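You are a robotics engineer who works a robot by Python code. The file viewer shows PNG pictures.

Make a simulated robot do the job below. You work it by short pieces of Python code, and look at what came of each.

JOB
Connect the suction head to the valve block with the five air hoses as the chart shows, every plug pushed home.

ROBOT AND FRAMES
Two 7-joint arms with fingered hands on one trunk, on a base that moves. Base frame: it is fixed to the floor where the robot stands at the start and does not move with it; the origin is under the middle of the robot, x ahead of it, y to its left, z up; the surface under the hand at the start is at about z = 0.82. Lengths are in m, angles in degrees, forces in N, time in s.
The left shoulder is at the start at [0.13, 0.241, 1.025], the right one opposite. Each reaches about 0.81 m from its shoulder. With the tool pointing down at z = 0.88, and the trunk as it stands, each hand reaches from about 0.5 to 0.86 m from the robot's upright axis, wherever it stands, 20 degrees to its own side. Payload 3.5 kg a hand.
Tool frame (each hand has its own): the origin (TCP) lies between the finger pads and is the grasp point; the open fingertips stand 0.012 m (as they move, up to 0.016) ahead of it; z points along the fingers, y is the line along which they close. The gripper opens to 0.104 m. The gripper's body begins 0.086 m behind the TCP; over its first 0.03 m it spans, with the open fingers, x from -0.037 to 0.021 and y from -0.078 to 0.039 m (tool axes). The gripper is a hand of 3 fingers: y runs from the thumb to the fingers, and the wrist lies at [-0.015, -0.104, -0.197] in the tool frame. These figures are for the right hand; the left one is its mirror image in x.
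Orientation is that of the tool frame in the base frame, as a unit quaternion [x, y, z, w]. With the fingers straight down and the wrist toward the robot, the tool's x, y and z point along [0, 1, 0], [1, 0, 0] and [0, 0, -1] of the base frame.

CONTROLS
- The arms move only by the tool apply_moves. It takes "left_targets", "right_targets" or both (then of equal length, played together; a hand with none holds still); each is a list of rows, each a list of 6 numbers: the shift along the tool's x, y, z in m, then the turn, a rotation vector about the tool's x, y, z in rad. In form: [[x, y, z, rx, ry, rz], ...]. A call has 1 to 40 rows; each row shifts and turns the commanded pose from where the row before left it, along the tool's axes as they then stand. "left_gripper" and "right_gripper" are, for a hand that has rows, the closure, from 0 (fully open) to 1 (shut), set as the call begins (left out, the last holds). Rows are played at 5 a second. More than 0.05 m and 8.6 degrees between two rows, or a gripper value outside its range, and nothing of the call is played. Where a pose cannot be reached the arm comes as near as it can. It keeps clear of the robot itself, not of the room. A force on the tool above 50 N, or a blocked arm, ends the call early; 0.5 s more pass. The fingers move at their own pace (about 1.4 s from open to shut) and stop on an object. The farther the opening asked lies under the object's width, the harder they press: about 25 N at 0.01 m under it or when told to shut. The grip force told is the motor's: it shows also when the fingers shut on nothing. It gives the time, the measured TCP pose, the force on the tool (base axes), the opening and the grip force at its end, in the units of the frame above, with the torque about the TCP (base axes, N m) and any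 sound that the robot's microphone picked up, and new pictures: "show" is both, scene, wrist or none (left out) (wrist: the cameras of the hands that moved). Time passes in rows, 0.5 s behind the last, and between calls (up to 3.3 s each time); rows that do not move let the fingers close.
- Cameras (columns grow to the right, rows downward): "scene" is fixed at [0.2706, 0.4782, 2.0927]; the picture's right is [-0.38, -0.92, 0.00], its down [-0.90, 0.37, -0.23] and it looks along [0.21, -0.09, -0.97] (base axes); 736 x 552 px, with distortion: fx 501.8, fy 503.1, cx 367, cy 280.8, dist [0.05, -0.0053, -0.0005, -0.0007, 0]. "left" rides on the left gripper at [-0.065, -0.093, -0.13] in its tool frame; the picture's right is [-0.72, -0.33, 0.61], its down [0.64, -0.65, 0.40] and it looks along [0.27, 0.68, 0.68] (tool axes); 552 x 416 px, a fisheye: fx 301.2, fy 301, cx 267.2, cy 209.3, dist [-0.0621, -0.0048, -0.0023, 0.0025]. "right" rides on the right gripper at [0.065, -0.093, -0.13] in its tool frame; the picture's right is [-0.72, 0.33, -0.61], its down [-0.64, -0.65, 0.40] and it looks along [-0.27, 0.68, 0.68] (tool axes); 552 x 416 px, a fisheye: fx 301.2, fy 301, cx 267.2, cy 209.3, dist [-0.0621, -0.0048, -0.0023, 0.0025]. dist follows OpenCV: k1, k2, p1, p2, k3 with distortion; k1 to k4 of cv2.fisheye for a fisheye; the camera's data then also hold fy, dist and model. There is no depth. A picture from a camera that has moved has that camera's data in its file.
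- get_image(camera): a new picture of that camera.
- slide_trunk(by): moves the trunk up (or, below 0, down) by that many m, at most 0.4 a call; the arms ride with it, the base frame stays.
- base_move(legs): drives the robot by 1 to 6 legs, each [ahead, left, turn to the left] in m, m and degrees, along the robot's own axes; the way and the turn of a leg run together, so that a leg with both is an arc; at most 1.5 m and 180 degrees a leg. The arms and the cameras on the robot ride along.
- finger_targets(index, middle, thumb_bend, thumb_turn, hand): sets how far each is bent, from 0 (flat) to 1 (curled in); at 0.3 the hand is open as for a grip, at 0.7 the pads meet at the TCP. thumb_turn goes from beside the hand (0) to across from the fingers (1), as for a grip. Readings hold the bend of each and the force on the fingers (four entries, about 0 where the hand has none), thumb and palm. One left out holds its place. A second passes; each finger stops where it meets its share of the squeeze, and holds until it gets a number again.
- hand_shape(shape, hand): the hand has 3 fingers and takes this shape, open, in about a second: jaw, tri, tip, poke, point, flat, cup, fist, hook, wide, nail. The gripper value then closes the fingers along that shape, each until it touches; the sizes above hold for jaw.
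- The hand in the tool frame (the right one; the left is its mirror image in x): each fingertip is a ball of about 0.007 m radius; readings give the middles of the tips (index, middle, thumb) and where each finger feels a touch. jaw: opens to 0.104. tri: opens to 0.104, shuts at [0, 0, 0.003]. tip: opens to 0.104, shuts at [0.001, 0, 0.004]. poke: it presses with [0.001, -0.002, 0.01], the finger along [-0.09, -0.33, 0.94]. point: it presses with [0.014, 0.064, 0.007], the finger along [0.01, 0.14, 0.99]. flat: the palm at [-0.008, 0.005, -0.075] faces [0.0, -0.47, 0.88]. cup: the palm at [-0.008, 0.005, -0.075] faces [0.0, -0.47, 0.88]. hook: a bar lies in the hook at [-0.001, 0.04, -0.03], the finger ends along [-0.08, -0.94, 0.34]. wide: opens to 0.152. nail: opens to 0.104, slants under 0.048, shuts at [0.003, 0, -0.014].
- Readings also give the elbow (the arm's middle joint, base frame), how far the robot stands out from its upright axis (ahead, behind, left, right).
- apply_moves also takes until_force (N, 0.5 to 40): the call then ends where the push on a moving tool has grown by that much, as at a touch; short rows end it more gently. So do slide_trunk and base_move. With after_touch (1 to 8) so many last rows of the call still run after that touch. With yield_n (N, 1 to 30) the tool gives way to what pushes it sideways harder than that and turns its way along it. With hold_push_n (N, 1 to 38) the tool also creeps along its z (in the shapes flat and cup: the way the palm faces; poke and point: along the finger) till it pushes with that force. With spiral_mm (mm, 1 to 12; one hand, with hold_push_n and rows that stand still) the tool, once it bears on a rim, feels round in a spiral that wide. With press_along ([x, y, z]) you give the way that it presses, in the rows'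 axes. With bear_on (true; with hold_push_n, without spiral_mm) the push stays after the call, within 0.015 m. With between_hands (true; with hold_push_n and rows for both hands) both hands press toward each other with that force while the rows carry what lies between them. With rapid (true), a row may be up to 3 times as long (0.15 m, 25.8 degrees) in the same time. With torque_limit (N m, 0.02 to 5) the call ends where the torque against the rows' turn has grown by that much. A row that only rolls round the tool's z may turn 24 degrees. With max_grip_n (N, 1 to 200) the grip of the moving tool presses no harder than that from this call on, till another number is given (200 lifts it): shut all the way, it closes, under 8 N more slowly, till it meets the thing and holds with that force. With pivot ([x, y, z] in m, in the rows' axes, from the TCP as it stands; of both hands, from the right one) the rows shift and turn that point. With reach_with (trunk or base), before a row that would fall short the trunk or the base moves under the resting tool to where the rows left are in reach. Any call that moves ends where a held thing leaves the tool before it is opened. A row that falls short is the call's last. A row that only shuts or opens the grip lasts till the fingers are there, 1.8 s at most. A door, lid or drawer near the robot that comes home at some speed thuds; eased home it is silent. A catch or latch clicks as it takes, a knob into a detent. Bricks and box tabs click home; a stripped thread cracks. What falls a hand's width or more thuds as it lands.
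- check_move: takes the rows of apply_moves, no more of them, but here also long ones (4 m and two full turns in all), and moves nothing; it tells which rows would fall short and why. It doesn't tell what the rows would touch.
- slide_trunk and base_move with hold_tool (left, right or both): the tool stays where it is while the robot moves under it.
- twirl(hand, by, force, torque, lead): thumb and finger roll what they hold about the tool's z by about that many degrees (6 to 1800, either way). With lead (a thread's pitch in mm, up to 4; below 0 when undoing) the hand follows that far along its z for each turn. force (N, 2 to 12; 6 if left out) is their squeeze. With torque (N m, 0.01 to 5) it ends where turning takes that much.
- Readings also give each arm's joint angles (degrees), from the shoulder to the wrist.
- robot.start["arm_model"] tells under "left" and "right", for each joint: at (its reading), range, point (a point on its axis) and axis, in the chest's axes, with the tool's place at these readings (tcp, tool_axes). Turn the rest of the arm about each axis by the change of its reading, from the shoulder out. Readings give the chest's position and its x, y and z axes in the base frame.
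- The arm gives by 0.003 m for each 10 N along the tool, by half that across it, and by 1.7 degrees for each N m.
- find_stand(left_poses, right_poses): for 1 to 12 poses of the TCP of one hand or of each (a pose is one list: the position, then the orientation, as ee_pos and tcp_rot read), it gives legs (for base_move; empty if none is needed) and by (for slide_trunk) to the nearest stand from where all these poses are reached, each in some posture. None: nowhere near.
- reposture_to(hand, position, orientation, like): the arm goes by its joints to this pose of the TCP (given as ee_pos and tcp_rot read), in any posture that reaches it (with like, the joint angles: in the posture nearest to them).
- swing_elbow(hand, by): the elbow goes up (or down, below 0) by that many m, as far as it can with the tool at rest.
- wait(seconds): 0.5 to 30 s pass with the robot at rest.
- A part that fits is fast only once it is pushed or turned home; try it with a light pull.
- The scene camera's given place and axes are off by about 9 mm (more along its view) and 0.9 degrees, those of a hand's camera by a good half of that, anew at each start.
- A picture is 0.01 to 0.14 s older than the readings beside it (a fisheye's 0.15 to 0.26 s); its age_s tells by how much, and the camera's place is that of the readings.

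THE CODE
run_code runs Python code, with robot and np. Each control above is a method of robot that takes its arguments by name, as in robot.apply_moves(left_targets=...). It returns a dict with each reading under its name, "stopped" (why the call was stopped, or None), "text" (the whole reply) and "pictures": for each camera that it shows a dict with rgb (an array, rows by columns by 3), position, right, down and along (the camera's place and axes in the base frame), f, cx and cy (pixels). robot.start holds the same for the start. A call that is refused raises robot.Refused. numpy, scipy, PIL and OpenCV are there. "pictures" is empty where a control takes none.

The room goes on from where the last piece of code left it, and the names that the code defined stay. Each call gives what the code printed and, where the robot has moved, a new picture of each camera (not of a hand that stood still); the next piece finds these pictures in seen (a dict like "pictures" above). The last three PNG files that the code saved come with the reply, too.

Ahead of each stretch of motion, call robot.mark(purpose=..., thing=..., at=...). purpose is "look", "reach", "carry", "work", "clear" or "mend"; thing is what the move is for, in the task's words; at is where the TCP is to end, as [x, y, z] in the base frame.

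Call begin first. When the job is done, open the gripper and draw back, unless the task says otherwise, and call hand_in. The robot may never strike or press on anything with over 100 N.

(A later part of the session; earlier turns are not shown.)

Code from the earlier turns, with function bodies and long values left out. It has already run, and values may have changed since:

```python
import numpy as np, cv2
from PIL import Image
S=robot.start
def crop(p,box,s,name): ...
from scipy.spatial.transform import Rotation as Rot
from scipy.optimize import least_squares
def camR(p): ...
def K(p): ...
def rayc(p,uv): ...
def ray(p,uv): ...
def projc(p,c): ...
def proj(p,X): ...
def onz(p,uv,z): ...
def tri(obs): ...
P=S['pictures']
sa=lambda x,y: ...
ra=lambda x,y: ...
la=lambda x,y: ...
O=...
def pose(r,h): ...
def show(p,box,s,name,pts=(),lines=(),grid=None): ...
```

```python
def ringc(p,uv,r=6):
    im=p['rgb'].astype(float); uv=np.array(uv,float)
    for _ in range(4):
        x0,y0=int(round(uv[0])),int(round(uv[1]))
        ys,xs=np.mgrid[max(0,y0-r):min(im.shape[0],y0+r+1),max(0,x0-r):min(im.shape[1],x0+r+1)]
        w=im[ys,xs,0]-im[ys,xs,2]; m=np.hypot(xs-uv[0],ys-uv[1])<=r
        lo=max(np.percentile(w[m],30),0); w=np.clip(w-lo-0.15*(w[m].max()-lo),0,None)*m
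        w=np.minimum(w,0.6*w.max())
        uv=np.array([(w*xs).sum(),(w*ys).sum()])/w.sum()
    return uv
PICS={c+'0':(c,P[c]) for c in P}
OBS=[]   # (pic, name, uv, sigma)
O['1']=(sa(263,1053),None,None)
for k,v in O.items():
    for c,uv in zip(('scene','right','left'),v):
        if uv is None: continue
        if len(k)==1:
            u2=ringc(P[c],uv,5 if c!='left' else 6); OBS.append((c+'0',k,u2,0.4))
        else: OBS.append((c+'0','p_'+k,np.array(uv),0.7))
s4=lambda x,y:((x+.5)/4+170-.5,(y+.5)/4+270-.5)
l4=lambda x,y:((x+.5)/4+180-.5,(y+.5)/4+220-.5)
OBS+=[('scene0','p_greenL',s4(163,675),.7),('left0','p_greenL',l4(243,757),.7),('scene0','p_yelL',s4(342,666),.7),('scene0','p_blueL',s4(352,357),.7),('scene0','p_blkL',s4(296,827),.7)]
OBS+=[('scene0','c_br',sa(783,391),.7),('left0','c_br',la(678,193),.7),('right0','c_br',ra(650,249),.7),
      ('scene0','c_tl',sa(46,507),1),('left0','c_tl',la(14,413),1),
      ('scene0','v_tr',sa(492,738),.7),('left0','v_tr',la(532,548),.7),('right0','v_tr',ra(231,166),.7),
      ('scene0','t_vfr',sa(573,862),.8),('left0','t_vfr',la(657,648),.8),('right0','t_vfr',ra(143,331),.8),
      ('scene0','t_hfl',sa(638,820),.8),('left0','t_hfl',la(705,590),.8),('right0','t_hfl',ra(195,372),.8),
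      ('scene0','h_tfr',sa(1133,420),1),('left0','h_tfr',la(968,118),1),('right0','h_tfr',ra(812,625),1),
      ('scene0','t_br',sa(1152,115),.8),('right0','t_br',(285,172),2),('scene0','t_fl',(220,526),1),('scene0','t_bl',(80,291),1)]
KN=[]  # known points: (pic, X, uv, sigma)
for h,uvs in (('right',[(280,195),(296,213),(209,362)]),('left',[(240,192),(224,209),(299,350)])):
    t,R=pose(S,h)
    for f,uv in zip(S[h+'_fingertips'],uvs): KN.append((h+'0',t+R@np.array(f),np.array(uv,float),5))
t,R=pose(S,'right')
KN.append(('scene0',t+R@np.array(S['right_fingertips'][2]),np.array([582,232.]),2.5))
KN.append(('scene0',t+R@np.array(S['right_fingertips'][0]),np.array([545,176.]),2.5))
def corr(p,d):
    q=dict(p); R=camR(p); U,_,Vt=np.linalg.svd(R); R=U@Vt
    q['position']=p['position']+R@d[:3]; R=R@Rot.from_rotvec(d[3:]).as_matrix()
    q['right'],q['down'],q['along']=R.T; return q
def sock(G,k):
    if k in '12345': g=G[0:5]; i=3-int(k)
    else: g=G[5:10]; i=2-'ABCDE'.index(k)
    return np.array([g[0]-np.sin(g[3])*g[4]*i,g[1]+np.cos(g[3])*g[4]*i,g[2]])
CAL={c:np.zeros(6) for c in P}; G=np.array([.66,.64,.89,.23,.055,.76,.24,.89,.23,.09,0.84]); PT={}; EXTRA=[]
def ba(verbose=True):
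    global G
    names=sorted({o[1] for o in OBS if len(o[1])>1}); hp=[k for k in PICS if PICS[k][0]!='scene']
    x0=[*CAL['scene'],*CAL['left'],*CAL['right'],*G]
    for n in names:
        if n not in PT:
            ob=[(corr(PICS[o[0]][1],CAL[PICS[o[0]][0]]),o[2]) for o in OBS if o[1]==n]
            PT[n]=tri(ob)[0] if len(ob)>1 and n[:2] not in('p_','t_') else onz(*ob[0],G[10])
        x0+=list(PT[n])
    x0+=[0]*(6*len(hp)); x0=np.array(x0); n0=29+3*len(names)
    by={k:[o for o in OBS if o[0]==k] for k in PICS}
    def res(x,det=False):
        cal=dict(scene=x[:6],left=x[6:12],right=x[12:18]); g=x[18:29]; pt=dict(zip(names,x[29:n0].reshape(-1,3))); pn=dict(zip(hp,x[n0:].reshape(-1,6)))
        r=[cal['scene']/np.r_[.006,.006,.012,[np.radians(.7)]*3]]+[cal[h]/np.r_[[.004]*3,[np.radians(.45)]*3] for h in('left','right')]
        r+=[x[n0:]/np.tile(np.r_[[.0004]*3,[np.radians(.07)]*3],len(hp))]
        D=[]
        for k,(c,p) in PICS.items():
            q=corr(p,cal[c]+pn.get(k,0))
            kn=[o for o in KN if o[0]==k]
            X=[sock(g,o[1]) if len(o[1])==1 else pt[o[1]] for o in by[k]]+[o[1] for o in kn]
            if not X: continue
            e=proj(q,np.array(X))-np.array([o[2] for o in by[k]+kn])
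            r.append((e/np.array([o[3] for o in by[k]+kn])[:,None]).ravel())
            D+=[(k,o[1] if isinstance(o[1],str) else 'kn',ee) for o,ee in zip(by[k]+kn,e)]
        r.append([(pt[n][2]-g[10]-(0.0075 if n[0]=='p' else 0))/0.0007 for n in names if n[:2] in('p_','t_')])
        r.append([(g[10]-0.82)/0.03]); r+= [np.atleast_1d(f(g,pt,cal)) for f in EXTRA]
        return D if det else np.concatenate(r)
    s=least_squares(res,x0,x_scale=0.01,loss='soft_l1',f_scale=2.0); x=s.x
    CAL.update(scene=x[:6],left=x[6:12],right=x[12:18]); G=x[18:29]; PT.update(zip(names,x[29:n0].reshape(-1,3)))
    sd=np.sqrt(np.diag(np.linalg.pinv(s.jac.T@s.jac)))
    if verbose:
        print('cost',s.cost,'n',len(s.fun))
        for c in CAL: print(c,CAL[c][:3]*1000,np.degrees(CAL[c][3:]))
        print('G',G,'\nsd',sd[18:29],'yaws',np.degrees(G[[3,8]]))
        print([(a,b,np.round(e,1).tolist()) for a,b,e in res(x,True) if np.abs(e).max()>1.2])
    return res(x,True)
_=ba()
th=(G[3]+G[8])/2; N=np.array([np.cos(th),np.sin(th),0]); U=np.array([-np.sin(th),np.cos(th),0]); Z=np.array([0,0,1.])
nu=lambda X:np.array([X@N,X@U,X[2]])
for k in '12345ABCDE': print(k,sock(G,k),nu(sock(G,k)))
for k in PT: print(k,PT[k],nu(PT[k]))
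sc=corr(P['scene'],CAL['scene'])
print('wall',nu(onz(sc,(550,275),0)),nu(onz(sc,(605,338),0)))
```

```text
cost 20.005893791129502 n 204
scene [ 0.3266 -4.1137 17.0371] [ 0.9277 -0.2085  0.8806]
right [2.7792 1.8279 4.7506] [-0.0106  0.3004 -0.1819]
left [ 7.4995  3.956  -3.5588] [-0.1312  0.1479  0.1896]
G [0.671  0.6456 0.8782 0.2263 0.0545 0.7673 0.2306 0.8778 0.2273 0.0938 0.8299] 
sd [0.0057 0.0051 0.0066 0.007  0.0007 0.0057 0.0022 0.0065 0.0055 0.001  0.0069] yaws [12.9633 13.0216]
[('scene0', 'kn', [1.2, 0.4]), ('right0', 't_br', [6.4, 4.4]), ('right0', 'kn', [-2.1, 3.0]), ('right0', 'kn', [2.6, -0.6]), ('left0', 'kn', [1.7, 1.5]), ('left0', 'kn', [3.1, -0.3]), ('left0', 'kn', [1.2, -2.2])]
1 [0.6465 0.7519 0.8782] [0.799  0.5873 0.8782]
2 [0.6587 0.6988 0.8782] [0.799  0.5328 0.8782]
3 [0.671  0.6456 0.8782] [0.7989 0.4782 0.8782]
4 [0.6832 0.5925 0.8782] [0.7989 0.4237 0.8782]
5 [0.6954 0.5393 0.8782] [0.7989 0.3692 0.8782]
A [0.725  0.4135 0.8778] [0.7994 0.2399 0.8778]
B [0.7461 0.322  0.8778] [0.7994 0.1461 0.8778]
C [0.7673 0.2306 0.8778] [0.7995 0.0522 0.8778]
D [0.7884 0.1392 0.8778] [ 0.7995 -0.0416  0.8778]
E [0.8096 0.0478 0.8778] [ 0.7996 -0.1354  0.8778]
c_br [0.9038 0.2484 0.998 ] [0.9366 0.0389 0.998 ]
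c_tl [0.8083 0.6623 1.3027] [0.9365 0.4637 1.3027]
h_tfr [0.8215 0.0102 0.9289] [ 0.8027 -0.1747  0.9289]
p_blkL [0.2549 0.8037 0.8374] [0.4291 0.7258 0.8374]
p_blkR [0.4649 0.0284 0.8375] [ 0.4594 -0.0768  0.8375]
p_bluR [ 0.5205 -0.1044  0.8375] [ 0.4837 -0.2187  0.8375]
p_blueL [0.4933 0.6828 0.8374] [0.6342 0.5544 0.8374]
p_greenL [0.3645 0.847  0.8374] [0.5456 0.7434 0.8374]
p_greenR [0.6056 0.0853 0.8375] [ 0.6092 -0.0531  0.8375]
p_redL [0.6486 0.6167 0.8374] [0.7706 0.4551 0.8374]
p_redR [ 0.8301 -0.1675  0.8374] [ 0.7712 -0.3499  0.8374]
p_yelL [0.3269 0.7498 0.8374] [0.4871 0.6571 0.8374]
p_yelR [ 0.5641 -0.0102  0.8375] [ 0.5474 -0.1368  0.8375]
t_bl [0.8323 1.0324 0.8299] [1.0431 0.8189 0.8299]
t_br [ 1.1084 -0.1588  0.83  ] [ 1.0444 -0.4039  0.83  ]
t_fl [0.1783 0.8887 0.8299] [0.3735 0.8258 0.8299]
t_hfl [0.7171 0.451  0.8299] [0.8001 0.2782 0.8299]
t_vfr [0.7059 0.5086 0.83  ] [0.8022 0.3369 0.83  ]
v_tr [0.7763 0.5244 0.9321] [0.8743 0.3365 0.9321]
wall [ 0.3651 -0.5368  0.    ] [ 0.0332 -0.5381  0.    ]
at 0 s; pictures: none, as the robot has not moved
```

```python
AM=S['arm_model']
def fk(h,q,full=False):
    m=AM[h]; R=np.eye(3); t=np.zeros(3); pts=[];axs=[]
    for i in range(7):
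        a=np.array(m['axis'][i]); p=np.array(m['point'][i]); pts.append(R@p+t); axs.append(R@a)
        Ri=cv2.Rodrigues(a/np.linalg.norm(a)*np.radians(q[i]-m['at'][i]))[0]
        t=t+R@(p-Ri@p); R=R@Ri
    o=(R@np.array(m['tcp'])+t,R@np.array(m['tool_axes']).T)
    return (*o,np.array(pts),np.array(axs)) if full else o
def ik(h,t,R,q0,it=60):
    rg=np.array(AM[h]['range']); q=np.clip(np.array(q0,float),rg[:,0]+2,rg[:,1]-2); mid=rg.mean(1); half=(rg[:,1]-rg[:,0])/2
    for k in range(it):
        tt,RR,pts,axs=fk(h,q,True)
        e=np.r_[t-tt,0.3*Rot.from_matrix(R@RR.T).as_rotvec()]
        J=np.vstack([np.cross(axs,tt-pts).T,0.3*axs.T])
        Ji=J.T@np.linalg.inv(J@J.T+1e-4*np.eye(6)); g=-((q-mid)/half)**5*(0.3 if k<it-10 else 0)
        dq=Ji@e+(np.eye(7)-Ji@J)@g; dq*=min(1,0.3/np.abs(dq).max())
        q=np.clip(q+np.degrees(dq),rg[:,0],rg[:,1])
    return q,np.linalg.norm(e),np.min(np.minimum(q-rg[:,0],rg[:,1]-q)),pts[3]
def handR(h,d,lean=10,roll=0):
    # d: level direction in which the plug's nose points; hand leans back over the hose by lean
    d=np.array([d[0],d[1],0.]); d/=np.linalg.norm(d); l=np.radians(lean)
    z=-Z*np.cos(l)+d*np.sin(l); x=(d*np.cos(l)+Z*np.sin(l))*(1 if h=='left' else -1)
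    R=np.array([x,np.cross(z,x),z]).T
    return Rot.from_rotvec(d*np.radians(roll)*(-1 if h=='left' else 1)).as_matrix()@R
def dirs(a,b,z=0.8375):
    v=onz(sc,b,z)-onz(sc,a,z); return v/np.linalg.norm(v)
PD=dict(redL=dirs(sa(480,975),sa(430,1006)),redR=dirs(sa(1295,398),sa(1343,372)),greenL=dirs(s4(190,655),s4(128,703)),greenR=dirs(sa(1135,782),sa(1164,735)),yelL=dirs(s4(368,645),s4(306,693)),yelR=dirs(sa(1281,783),sa(1301,734)),blueL=dirs(s4(380,348),s4(308,377)),bluR=dirs((531,231.5),(546,223)),blkL=dirs(s4(325,806),s4(260,856)),blkR=dirs(sa(1282,912),sa(1330,876)))
for k,v in PD.items(): print(k,np.degrees(np.arctan2(v@U,v@N)).round(1))
POS={'left':[(k,PT['p_'+k],handR('left',PD[k])) for k in('redL','greenL','yelL','blueL','blkL')]+[(k,sock(G,k)-0.02*N,handR('left',N)) for k in '14325'],
 'right':[(k,PT['p_'+k],handR('right',PD[k])) for k in('redR','greenR','yelR','bluR','blkR')]+[(k,sock(G,k)-0.02*N,handR('right',N)) for k in 'CBEAD']}
def chest(n,u,dz=0,pitch=17.96,cx=0.1111,yaw=0):
    Rz=Rot.from_euler('z',th+np.radians(yaw)).as_matrix()
    return n*N+u*U+Rz@np.array([cx,0,1.0306+dz]),Rz@Rot.from_euler('y',pitch,degrees=True).as_matrix()
seeds=[[36,100,35,84,120,-80,13],[100,40,-40,60,90,-80,40],[60,60,-30,70,90,-70,0],[90,30,-60,50,-60,70,-120]]
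def test(c,C):
    for h in POS:
        s=''
        for k,t,R in POS[h]:
            r=[ik(h,C.T@(t-c),C.T@R,q0) for q0 in seeds[:3]]
            b=max(r,key=lambda a:(a[1]<0.002)*1000+a[2]-a[1]*1e3*(a[1]>=0.002))
            s+=f"{k}:{'%d'%b[2] if b[1]<0.002 else 'X%.0f'%(b[1]*1000)} "
        print('  ',s)
for a in [(0.0,0.25),(0.06,0.25),(0.12,0.25),(0.12,0.25,0.1,12,0.08),(0.12,0.25,0.2,5,0.04),(0.15,0.25,0.15,8,0.06)]:
    print(a); test(*chest(*a))
q=lambda R:Rot.from_matrix(R).as_quat()
r=robot.find_stand(left_poses=[[*t,*q(R)] for k,t,R in POS['left']],right_poses=[[*t,*q(R)] for k,t,R in POS['right']]); print(r['text'])
```

```text
redL 86.9
redR -96.7
greenL 91.5
greenR -68.4
yelL 91.0
yelR -60.4
blueL 75.7
bluR -96.6
blkL 90.3
blkR -89.7
(0.0, 0.25)
   redL:43 greenL:35 yelL:12 blueL:40 blkL:12 1:X77 4:X48 3:X46 2:X60 5:X46 
   redR:X54 greenR:35 yelR:30 bluR:19 blkR:0 C:X45 B:X47 E:X88 A:X56 D:X64 
(0.06, 0.25)
   redL:38 greenL:24 yelL:1 blueL:25 blkL:4 1:X24 4:28 3:22 2:X8 5:31 
   redR:18 greenR:20 yelR:17 bluR:8 blkR:X97 C:26 B:30 E:X40 A:X2 D:X12 
(0.12, 0.25)
   redL:34 greenL:14 yelL:X60 blueL:11 blkL:X10 1:22 4:33 3:30 2:27 5:36 
   redR:51 greenR:7 yelR:7 bluR:0 blkR:X191 C:32 B:36 E:17 A:35 D:26 
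(0.12, 0.25, 0.1, 12, 0.08)
   redL:41 greenL:22 yelL:0 blueL:21 blkL:4 1:23 4:37 3:34 2:30 5:40 
   redR:38 greenR:17 yelR:15 bluR:8 blkR:X113 C:36 B:41 E:X14 A:29 D:29 
(0.12, 0.25, 0.2, 5, 0.04)
   redL:45 greenL:39 yelL:18 blueL:40 blkL:20 1:X47 4:X20 3:X26 2:X36 5:X19 
   redR:X47 greenR:35 yelR:33 bluR:24 blkR:7 C:X23 B:X19 E:X66 A:X33 D:X39 
(0.15, 0.25, 0.15, 8, 0.06)
   redL:44 greenL:25 yelL:4 blueL:23 blkL:8 1:27 4:41 3:37 2:34 5:43 
   redR:36 greenR:19 yelR:18 bluR:11 blkR:X63 C:39 B:42 E:X14 A:29 D:33 
legs: None
by: None
at 0 s; pictures: scene
```

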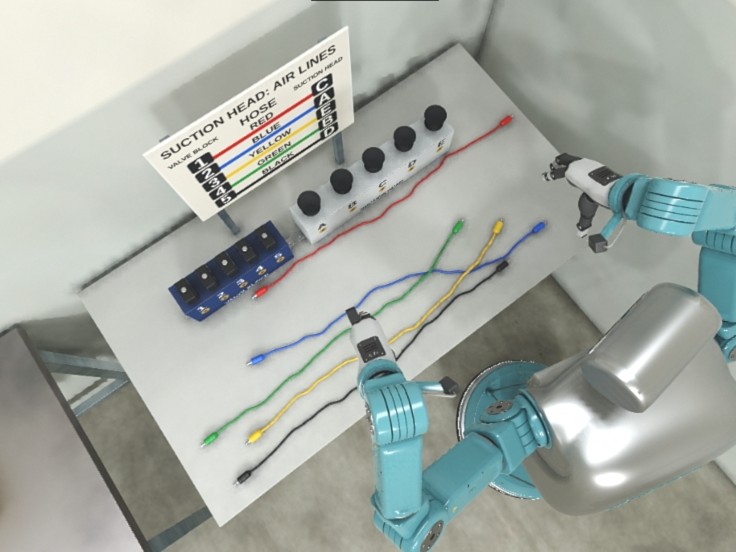

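```python
LAST=S
def brief(r):
    global LAST; LAST=r
    print('t',r['time'],'stopped:',r['stopped'],'| base',r.get('robot x, y, heading'),'trunk',r.get('trunk travel left (down, up)'))
    for h in('left','right'):
        if h+'_ee_pos' in r:
            print(' ',h,'nuz',nu(np.array(r[h+'_ee_pos'])),'F',nu(np.array(r[h+'_wrist_force'])).round(1),'w',r[h+'_width'],'g',r[h+'_grasp_force'],'q',np.round(r[h+'_joint angles']).astype(int).tolist(),'elb',nu(np.array(r[h+'_elbow'])).round(2))
    for l in r['text'].split('\n'):
        if not l.startswith(('left_','right_','time:','trunk travel','robot x','stands out','chest')): print('  >',l)
    return r
def drive(n,u,yaw=0,**kw):
    x,y,hd=LAST['robot x, y, heading']; T=n*N+u*U; a=np.radians(hd); dth=th+np.radians(yaw)-a
    d=np.array([[np.cos(a),np.sin(a)],[-np.sin(a),np.cos(a)]])@(T[:2]-[x,y])
    if abs(dth)>1e-4:
        s,c=np.sin(dth)/dth,(1-np.cos(dth))/dth; d=np.linalg.solve([[s,-c],[c,s]],d)
    return brief(robot.base_move(legs=[[float(d[0]),float(d[1]),float(np.degrees(dth))]],**kw))
def snap(tag,cams=('left','right')):
    for c in cams:
        r=robot.get_image(camera=c); p=r['pictures'][c]; PICS[c+tag]=(c,p)
    return r
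def cam(k): c,p=PICS[k]; return corr(p,CAL[c])
robot.mark(purpose='reach',thing='red hose',at=PT['p_redL'].tolist())
r=drive(0.12,0.25)
r=snap('1',('scene','left','right')); print(r['text'])
```

```text
t 2.3 stopped: None | base [0.0611, 0.2735, 13.3] trunk [-0.125, 0.629]
  left nuz [0.4833 0.6874 1.2286] F [ 1.2 -0.3  0.3] w 0.1037 g 0.0 q [36, 123, 35, 84, 120, -104, 13] elb [0.21 0.74 1.2 ]
  right nuz [0.5821 0.2767 1.2481] F [0.5 0.6 0.8] w 0.1038 g 0.1 q [158, -3, -68, 56, 90, -115, 61] elb [0.43 0.05 1.26]
taken
at 2 s; pictures: scene, right, left
```

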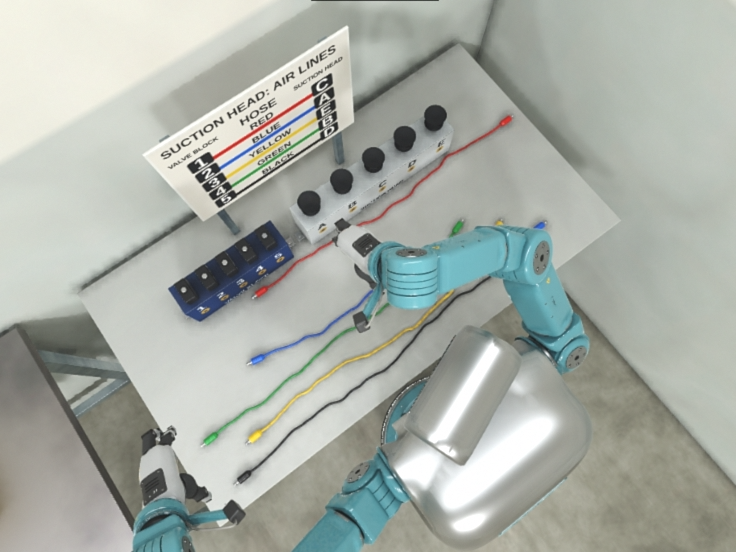

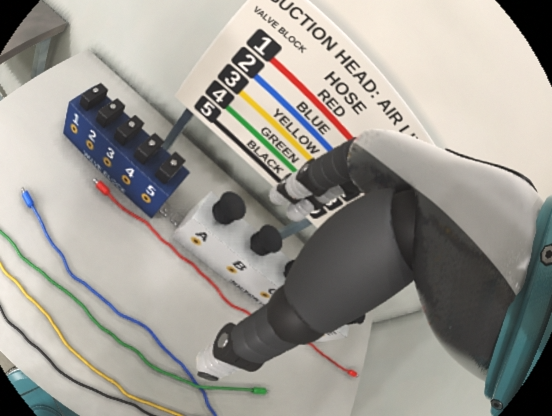

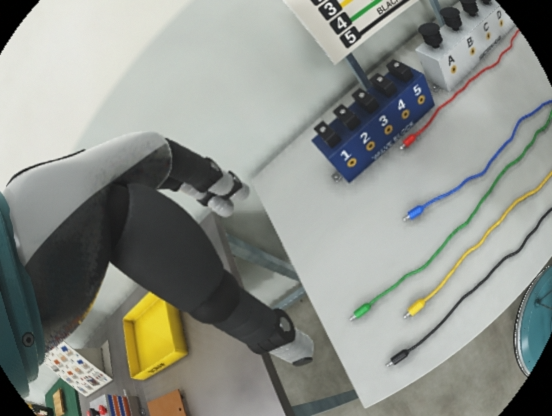

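```python
def colw(im,col):
    im=im.astype(float); r,g,b=im[...,0],im[...,1],im[...,2]
    return dict(red=r-np.maximum(g,b),gre=g-np.maximum(r,b),yel=np.minimum(r,g)-b,blu=b-r,blk=np.percentile(im.mean(-1),70)-im.mean(-1))[col[:3]]
def plugc(k,name,X=None):
    p=cam(k); X=PT['p_'+name] if X is None else X; uv=proj(p,X); rad=0.0075/np.linalg.norm(X-p['position'])*p['f']; r=int(rad*4+4); s=8
    x0,y0=int(uv[0])-r,int(uv[1])-r
    im=cv2.copyMakeBorder(p['rgb'],99,99,99,99,cv2.BORDER_REPLICATE)[y0+99:y0+2*r+100,x0+99:x0+2*r+100]
    w=cv2.resize(colw(im,name).astype(np.float32),None,fx=s,fy=s,interpolation=cv2.INTER_CUBIC)
    m=(w>0.45*np.percentile(w,98)).astype(np.uint8); kk=lambda a:cv2.getStructuringElement(cv2.MORPH_ELLIPSE,(int(a)*2+1,)*2)
    m=cv2.morphologyEx(m,cv2.MORPH_CLOSE,kk(rad*s*0.4)); m=cv2.morphologyEx(m,cv2.MORPH_OPEN,kk(rad*s*0.68))
    n,lab,st,ce=cv2.connectedComponentsWithStats(m)
    if n<2: return None
    ce=(ce[1:]+.5)/s-.5+[x0,y0]; return ce[np.argmin(np.linalg.norm(ce-uv,axis=1))]
def addobs(k,socks='',plugs=(),sig=0.35):
    global OBS
    p=cam(k); out=[]
    for s in socks:
        X=sock(G,s); uv=proj(p,X); u2=ringc(p,uv,int(0.009/np.linalg.norm(X-p['position'])*p['f']+2.5))
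        OBS=[o for o in OBS if (o[0],o[1])!=(k,s)]+[(k,s,u2,sig)]; out.append((s,(u2-uv).round(1).tolist()))
    for s in plugs:
        u2=plugc(k,s)
        if u2 is None: print('none',s); continue
        OBS=[o for o in OBS if (o[0],o[1])!=(k,'p_'+s)]+[(k,'p_'+s,u2,0.5)]; out.append((s,(u2-proj(p,PT['p_'+s])).round(1).tolist()))
    print(k,out)
ALLP=['redL','redR','greenL','greenR','yelL','yelR','blueL','bluR','blkL','blkR']
addobs('scene0','',ALLP); addobs('right0','',['redL','redR','greenR','yelR','bluR','blkR']); addobs('left0','',['redL','redR','greenR','yelR','bluR','blkR','greenL'])
addobs('right1','12345AB',['redL','blueL','greenR','redR']); addobs('left1','12345ABCD',['redL','blueL','greenL','yelL','blkL'])
OBS=[o for o in OBS if (o[0],o[1])!=('right0','t_br')]
OBS+=[('left1','t_fl',(364,406),1),('left1','t_bl',(252,178),1.5)]
_=ba()
def frame():
    global th,N,U
    th=(G[3]+G[8])/2; N=np.array([np.cos(th),np.sin(th),0]); U=np.array([-np.sin(th),np.cos(th),0])
frame()
for k in '15AE': print(k,nu(sock(G,k)))
for k in PT: print(k,nu(PT[k]))
for k,b,nm in(('right1',(50,60,290,290),'a.png'),('left1',(300,20,552,240),'b.png')):
    show(cam(k),b,5,nm,[o[2] for o in OBS if o[0]==k],grid=20)
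```

```text
scene0 [('redL', [0.4, -0.5]), ('redR', [-0.4, 0.1]), ('greenL', [0.3, -0.3]), ('greenR', [-0.5, 0.1]), ('yelL', [0.1, -0.7]), ('yelR', [-0.5, 0.4]), ('blueL', [0.0, -0.2]), ('bluR', [-0.1, -0.5]), ('blkL', [1.2, -1.0]), ('blkR', [-1.0, -1.6])]
right0 [('redL', [0.3, 0.0]), ('redR', [-0.6, -0.2]), ('greenR', [-1.0, -0.4]), ('yelR', [-1.2, -0.2]), ('bluR', [-0.3, -0.1]), ('blkR', [1.2, -0.2])]
left0 [('redL', [0.0, -0.7]), ('redR', [-0.3, 0.4]), ('greenR', [-0.4, 0.4]), ('yelR', [-0.3, 0.5]), ('bluR', [-0.3, -0.1]), ('blkR', [-1.0, -0.1]), ('greenL', [-0.1, 0.0])]
right1 [('1', [-1.0, -0.3]), ('2', [-1.1, -0.4]), ('3', [-1.3, -0.4]), ('4', [-1.3, -0.6]), ('5', [-1.4, -0.6]), ('A', [-1.3, -0.4]), ('B', [-1.3, -0.4]), ('redL', [-0.5, -0.3]), ('blueL', [-0.8, -0.8]), ('greenR', [-1.3, -0.3]), ('redR', [-0.9, 0.0])]
left1 [('1', [-1.5, 1.1]), ('2', [-1.6, 1.1]), ('3', [-1.6, 1.0]), ('4', [-1.5, 1.0]), ('5', [-1.5, 1.0]), ('A', [-1.2, 0.8]), ('B', [-1.1, 0.7]), ('C', [-0.9, 0.6]), ('D', [-0.8, 0.6]), ('redL', [-1.0, 0.1]), ('blueL', [-1.6, 0.7]), ('greenL', [-1.6, 0.5]), ('yelL', [-1.6, -0.0]), ('blkL', [-1.0, 0.0])]
cost 18.79643239101463 n 268
scene [-0.7895 -3.1184 11.6131] [ 0.9389 -0.2178  0.8971]
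right [3.1784 2.3244 6.844 ] [-0.0193  0.2836 -0.2408]
left [ 6.6662  4.3563 -2.802 ] [-0.2662  0.3395  0.1779]
G [0.6737 0.6492 0.8715 0.2279 0.055  0.7705 0.2304 0.8721 0.2279 0.0946 0.8242] 
sd [0.003  0.0018 0.003  0.0038 0.0002 0.0032 0.0017 0.003  0.0031 0.0003 0.0031] yaws [13.0604 13.0604]
[('right0', 't_hfl', [-0.4, -1.2]), ('right0', 'kn', [-2.2, 1.9]), ('left0', 'kn', [2.0, 0.1]), ('left0', 'kn', [3.3, -1.6]), ('left0', 'kn', [2.3, -2.9])]
1 [0.8029 0.5901 0.8715]
5 [0.8029 0.3702 0.8715]
A [0.8027 0.2396 0.8721]
E [ 0.8027 -0.1389  0.8721]
c_br [0.9408 0.0368 0.9932]
c_tl [0.9421 0.4652 1.2998]
h_tfr [ 0.8051 -0.178   0.9246]
p_blkL [0.4298 0.7276 0.8317]
p_blkR [ 0.4622 -0.0809  0.8314]
p_bluR [ 0.4847 -0.2226  0.8318]
p_blueL [0.6367 0.5567 0.8317]
p_greenL [0.5473 0.7471 0.8317]
p_greenR [ 0.6109 -0.0542  0.8319]
p_redL [0.7742 0.4551 0.8317]
p_redR [ 0.7737 -0.3534  0.8317]
p_yelL [0.4892 0.6596 0.8317]
p_yelR [ 0.548  -0.138   0.8318]
t_bl [1.0491 0.8239 0.8242]
t_br [ 1.0481 -0.4121  0.8242]
t_fl [0.3755 0.8316 0.8242]
t_hfl [0.8032 0.2781 0.8241]
t_vfr [0.8053 0.3373 0.8242]
v_tr [0.8787 0.3369 0.9263]
at 2 s; pictures: a.png, b.png
```

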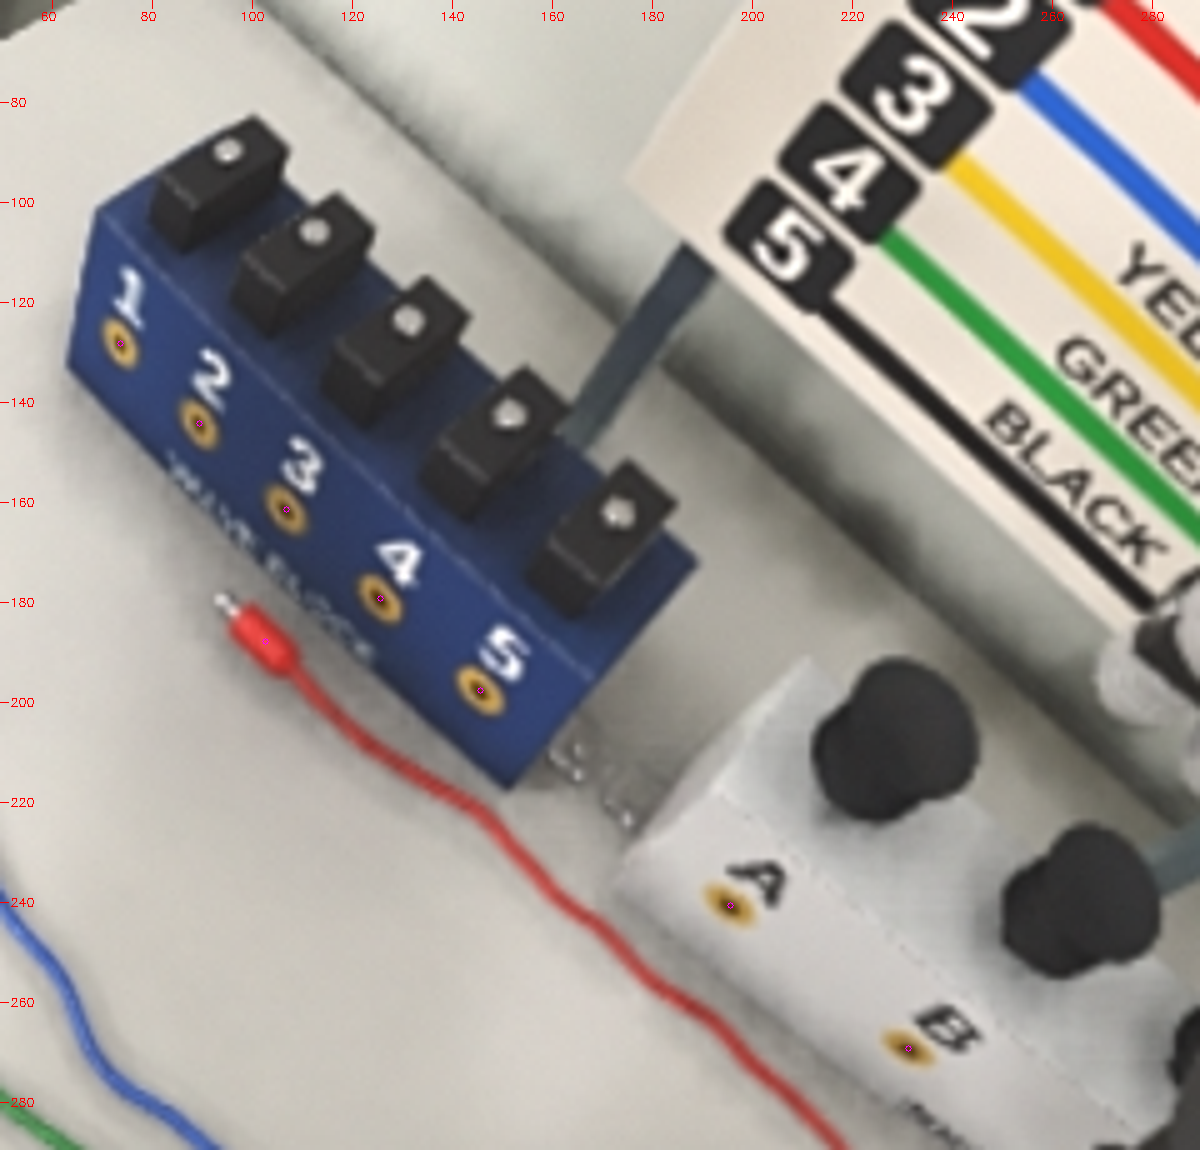

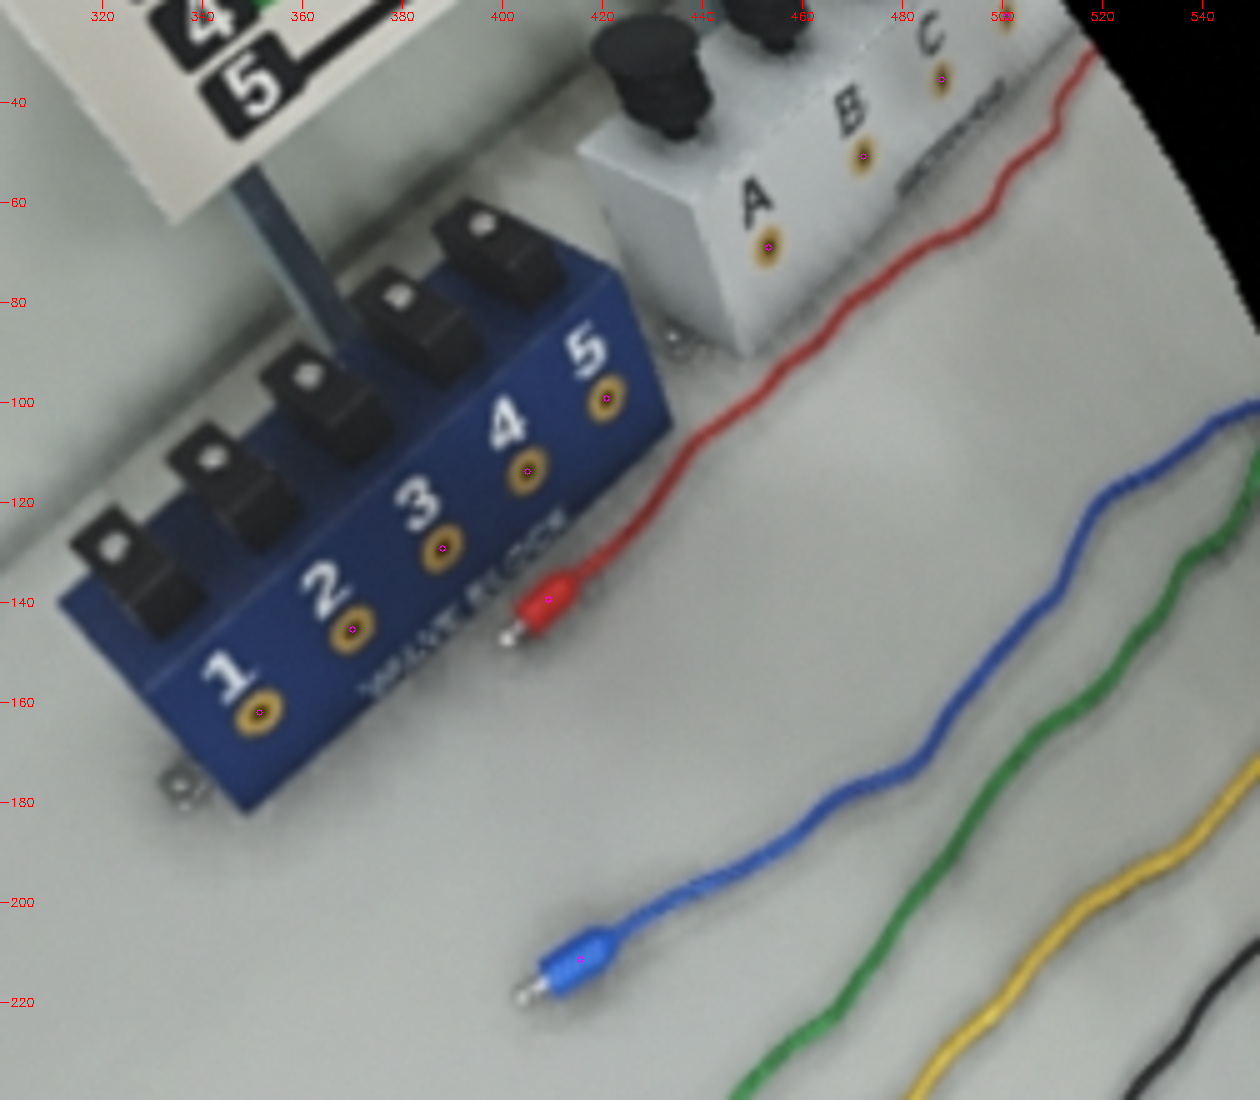

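```python
from scipy.spatial.transform import Slerp
from scipy.interpolate import PchipInterpolator
W=lambda n,u,z:n*N+u*U+z*Z
def dense(way,m=400):
    T=np.array([w[0] for w in way]); Rs=Rot.from_matrix([w[1] for w in way])
    d=np.maximum(np.linalg.norm(np.diff(T,axis=0),axis=1),0.25*(Rs[:-1].inv()*Rs[1:]).magnitude())+1e-6
    s=np.r_[0,np.cumsum(d)]; x=np.linspace(0,s[-1],m)
    return (PchipInterpolator(s,T)(x) if len(way)>2 else T[0]+np.outer(x/s[-1],T[1]-T[0])),Slerp(s,Rs)(np.clip(x,0,s[-1]))
def rows_for(ways,step=0.04,astep=7.5,nmin=1,ease=True):
    D={};n=nmin
    for h,w in ways.items():
        T,Rs=dense([pose(LAST,h)]+list(w))
        c=np.r_[0,np.cumsum(np.maximum(np.linalg.norm(np.diff(T,axis=0),axis=1)/step,np.degrees((Rs[:-1].inv()*Rs[1:]).magnitude())/astep)+1e-9)]
        D[h]=(T,Rs,c); n=max(n,int(np.ceil(c[-1]))+(2 if ease and c[-1]>2 else 0))
    v=np.ones(n)
    if ease and n>4: v[[0,-1]]=0.35; v[[1,-2]]=0.75
    f=np.r_[0,np.cumsum(v)]/v.sum(); out={}
    for h,(T,Rs,c) in D.items():
        x=np.clip(f*c[-1],0,c[-1]); t=np.array([np.interp(x,c,T[:,i]) for i in range(3)]).T; R=Slerp(c,Rs)(x)
        out[h+'_targets']=[[*map(float,R[i].inv().apply(t[i+1]-t[i])),*map(float,(R[i].inv()*R[i+1]).as_rotvec())] for i in range(n)]
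    return out
def chk(ways,**kw):
    rw=rows_for(ways,**kw); r=robot.check_move(**rw); print(len(list(rw.values())[0]),'rows:',r['text']); return rw
def go(ways,step=0.04,astep=7.5,nmin=1,ease=True,still=0,**kw):
    rw=rows_for(ways,step,astep,nmin,ease)
    for k in rw: rw[k]+=[[0.]*6]*still
    r=brief(robot.apply_moves(**rw,**kw))
    for h,w in ways.items():
        t,R=pose(r,h); print('  err',h,(nu(t-w[-1][0])*1000).round(1),nu(np.degrees(Rot.from_matrix(R@w[-1][1].T).as_rotvec())).round(2))
    return r
RL=handR('left',U,10); RR=handR('right',PD['redR'],10)
print(nu(RL[:,1]),nu(RR[:,1]))
ways={'left':[(W(0.712,0.452,0.935),RL)],'right':[(W(0.68,-0.15,1.06),RR),(W(0.768,-0.348,0.895),RR)]}
rw=chk(ways)
```

```text
[1. 0. 0.] [ 0.9931 -0.117  -0.    ]
21 rows: every row is in reach
left fingertips at the last pose, as now bent (base frame): [[0.65, 0.609, 0.932], [0.647, 0.626, 0.934], [0.535, 0.589, 0.933]]
right fingertips at the last pose, as now bent (base frame): [[0.883, -0.156, 0.891], [0.885, -0.173, 0.893], [0.767, -0.174, 0.894]]
at 2 s; pictures: scene
```

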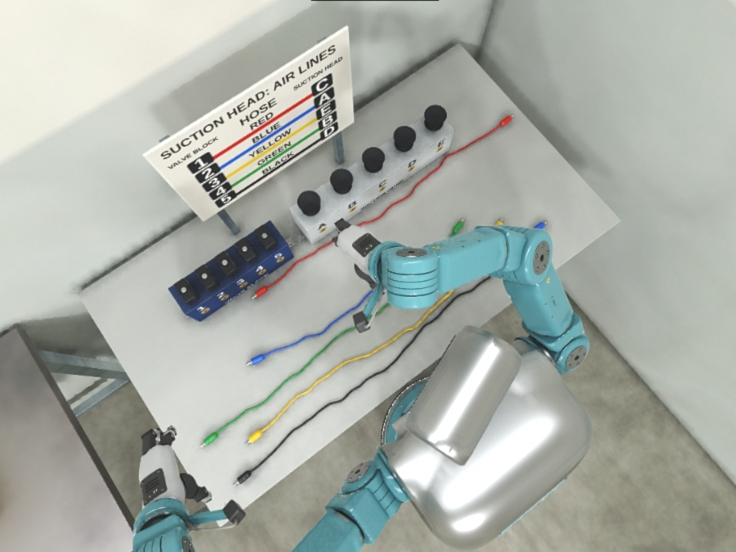

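```python
robot.mark(purpose='reach',thing='red hose plugs',at=W(0.712,0.452,0.885).tolist())
ways={'left':[(W(0.712,0.452,0.885),RL)],'right':[(W(0.68,-0.15,1.06),RR),(W(0.768,-0.348,0.885),RR)]}
r=go(ways,right_gripper=0.58)
snap('2',('scene','left','right'))
print(r['left_fingertips'],r['right_fingertips'],r['right_bend'])
```

```text
t 6.9 stopped: None | base [0.0611, 0.274, 13.3] trunk [-0.125, 0.629]
  left nuz [0.7125 0.4514 0.8848] F [ 0.1 -0.8 -0.7] w 0.1037 g 0.1 q [-36, 143, 54, 113, 72, -65, 76] elb [0.46 0.66 1.17]
  right nuz [ 0.7664 -0.3477  0.8857] F [-0.1  0.   0.3] w 0.0435 g 0.1 q [116, 66, -91, 59, 81, -60, -2] elb [ 0.39 -0.25  1.05]
  > left joints allow a turn about the tool's z of: [110.0, -30.0]
  > right joints allow a turn about the tool's z of: [100.0, -30.0]
  err left [ 0.5 -0.6 -0.2] [-0.38 -0.13  0.13]
  err right [-1.6  0.3  0.7] [ 0.03  0.14 -0.  ]
[[-0.0057, 0.0583, 0.0027], [0.0108, 0.0587, 0.0039], [-0.0004, -0.0589, 0.0016]] [[0.0058, 0.0283, 0.0041], [-0.0116, 0.029, 0.0039], [-0.0002, -0.0306, 0.0024]] [0.53, 0.53, 0.54, 1.0]
at 7 s; pictures: scene, right, left
```

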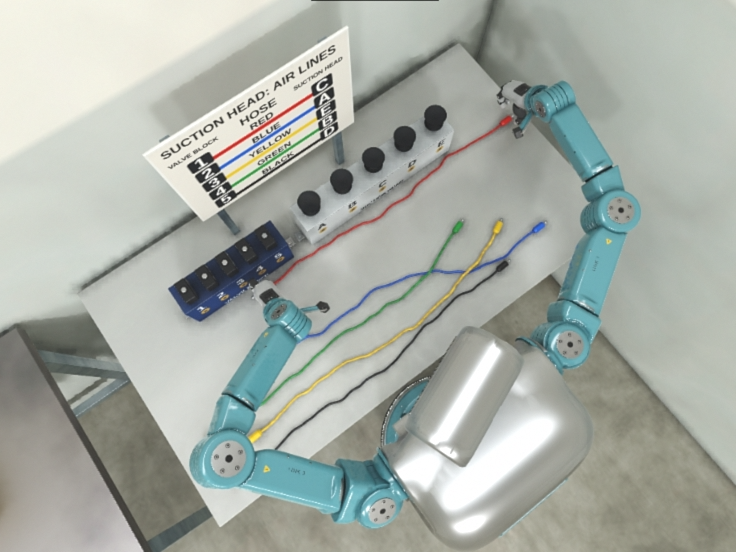

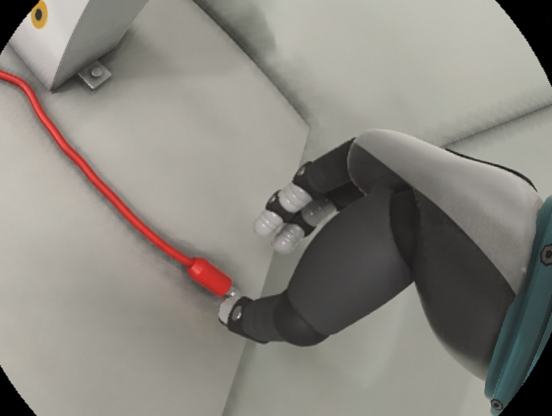

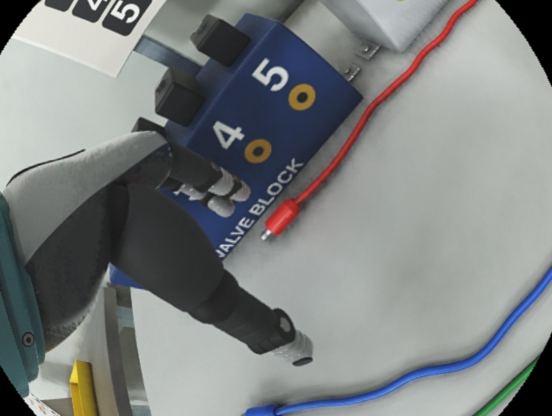

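```python
R2=LAST
addobs('left2','45',['redL']); addobs('right2','E',['redR'])
_=ba(); frame()
for k in '15AE': print(k,nu(sock(G,k)))
for k in ('p_redL','p_redR','t_vfr'): print(k,nu(PT[k]))
def tips(k,r,h):
    p=cam(k); t,R=pose(r,h); return [[*proj(p,t+R@np.array(f)),0.007/np.linalg.norm(t+R@np.array(f)-p['position'])*301] for f in r[h+'_fingertips']]
show(cam('left2'),(190,60,380,260),6,'a.png',[o[2] for o in OBS if o[0]=='left2']+tips('left2',R2,'left'),grid=10)
show(cam('right2'),(150,170,330,340),7,'b.png',[o[2] for o in OBS if o[0]=='right2']+tips('right2',R2,'right'),grid=10)
```

```text
left2 [('4', [0.6, -0.4]), ('5', [0.4, -0.3]), ('redL', [0.5, 0.6])]
right2 [('E', [-0.2, 4.2]), ('redR', [0.7, 2.8])]
cost 20.862712536385104 n 290
scene [-1.316  -2.9093 10.4457] [ 0.9627 -0.1742  0.9539]
right [3.88   1.406  6.7986] [-0.1706  0.2795 -0.2418]
left [ 6.9446  4.2995 -2.5471] [-0.2345  0.361   0.2267]
G [0.6746 0.6489 0.8704 0.2275 0.0551 0.7715 0.2292 0.8704 0.2268 0.0949 0.823 ] 
sd [0.0018 0.0014 0.0018 0.0034 0.0002 0.0016 0.0013 0.0019 0.0025 0.0002 0.002 ] yaws [13.0345 12.9962]
[('scene0', 'kn', [-1.4, 0.1]), ('right0', 't_hfl', [-0.4, -1.3]), ('right0', 'kn', [-3.4, 2.1]), ('right0', 'kn', [-2.0, -0.6]), ('left0', 'kn', [1.4, 0.4]), ('left0', 'kn', [2.7, -1.3]), ('left0', 'kn', [1.7, -2.5])]
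1 [0.8033 0.5905 0.8704]
5 [0.8034 0.3701 0.8704]
A [0.8034 0.2393 0.8704]
E [ 0.8032 -0.1402  0.8704]
p_redL [0.7742 0.4555 0.8305]
p_redR [ 0.7738 -0.3552  0.8305]
t_vfr [0.8056 0.3371 0.823 ]
at 7 s; pictures: a.png, b.png
```

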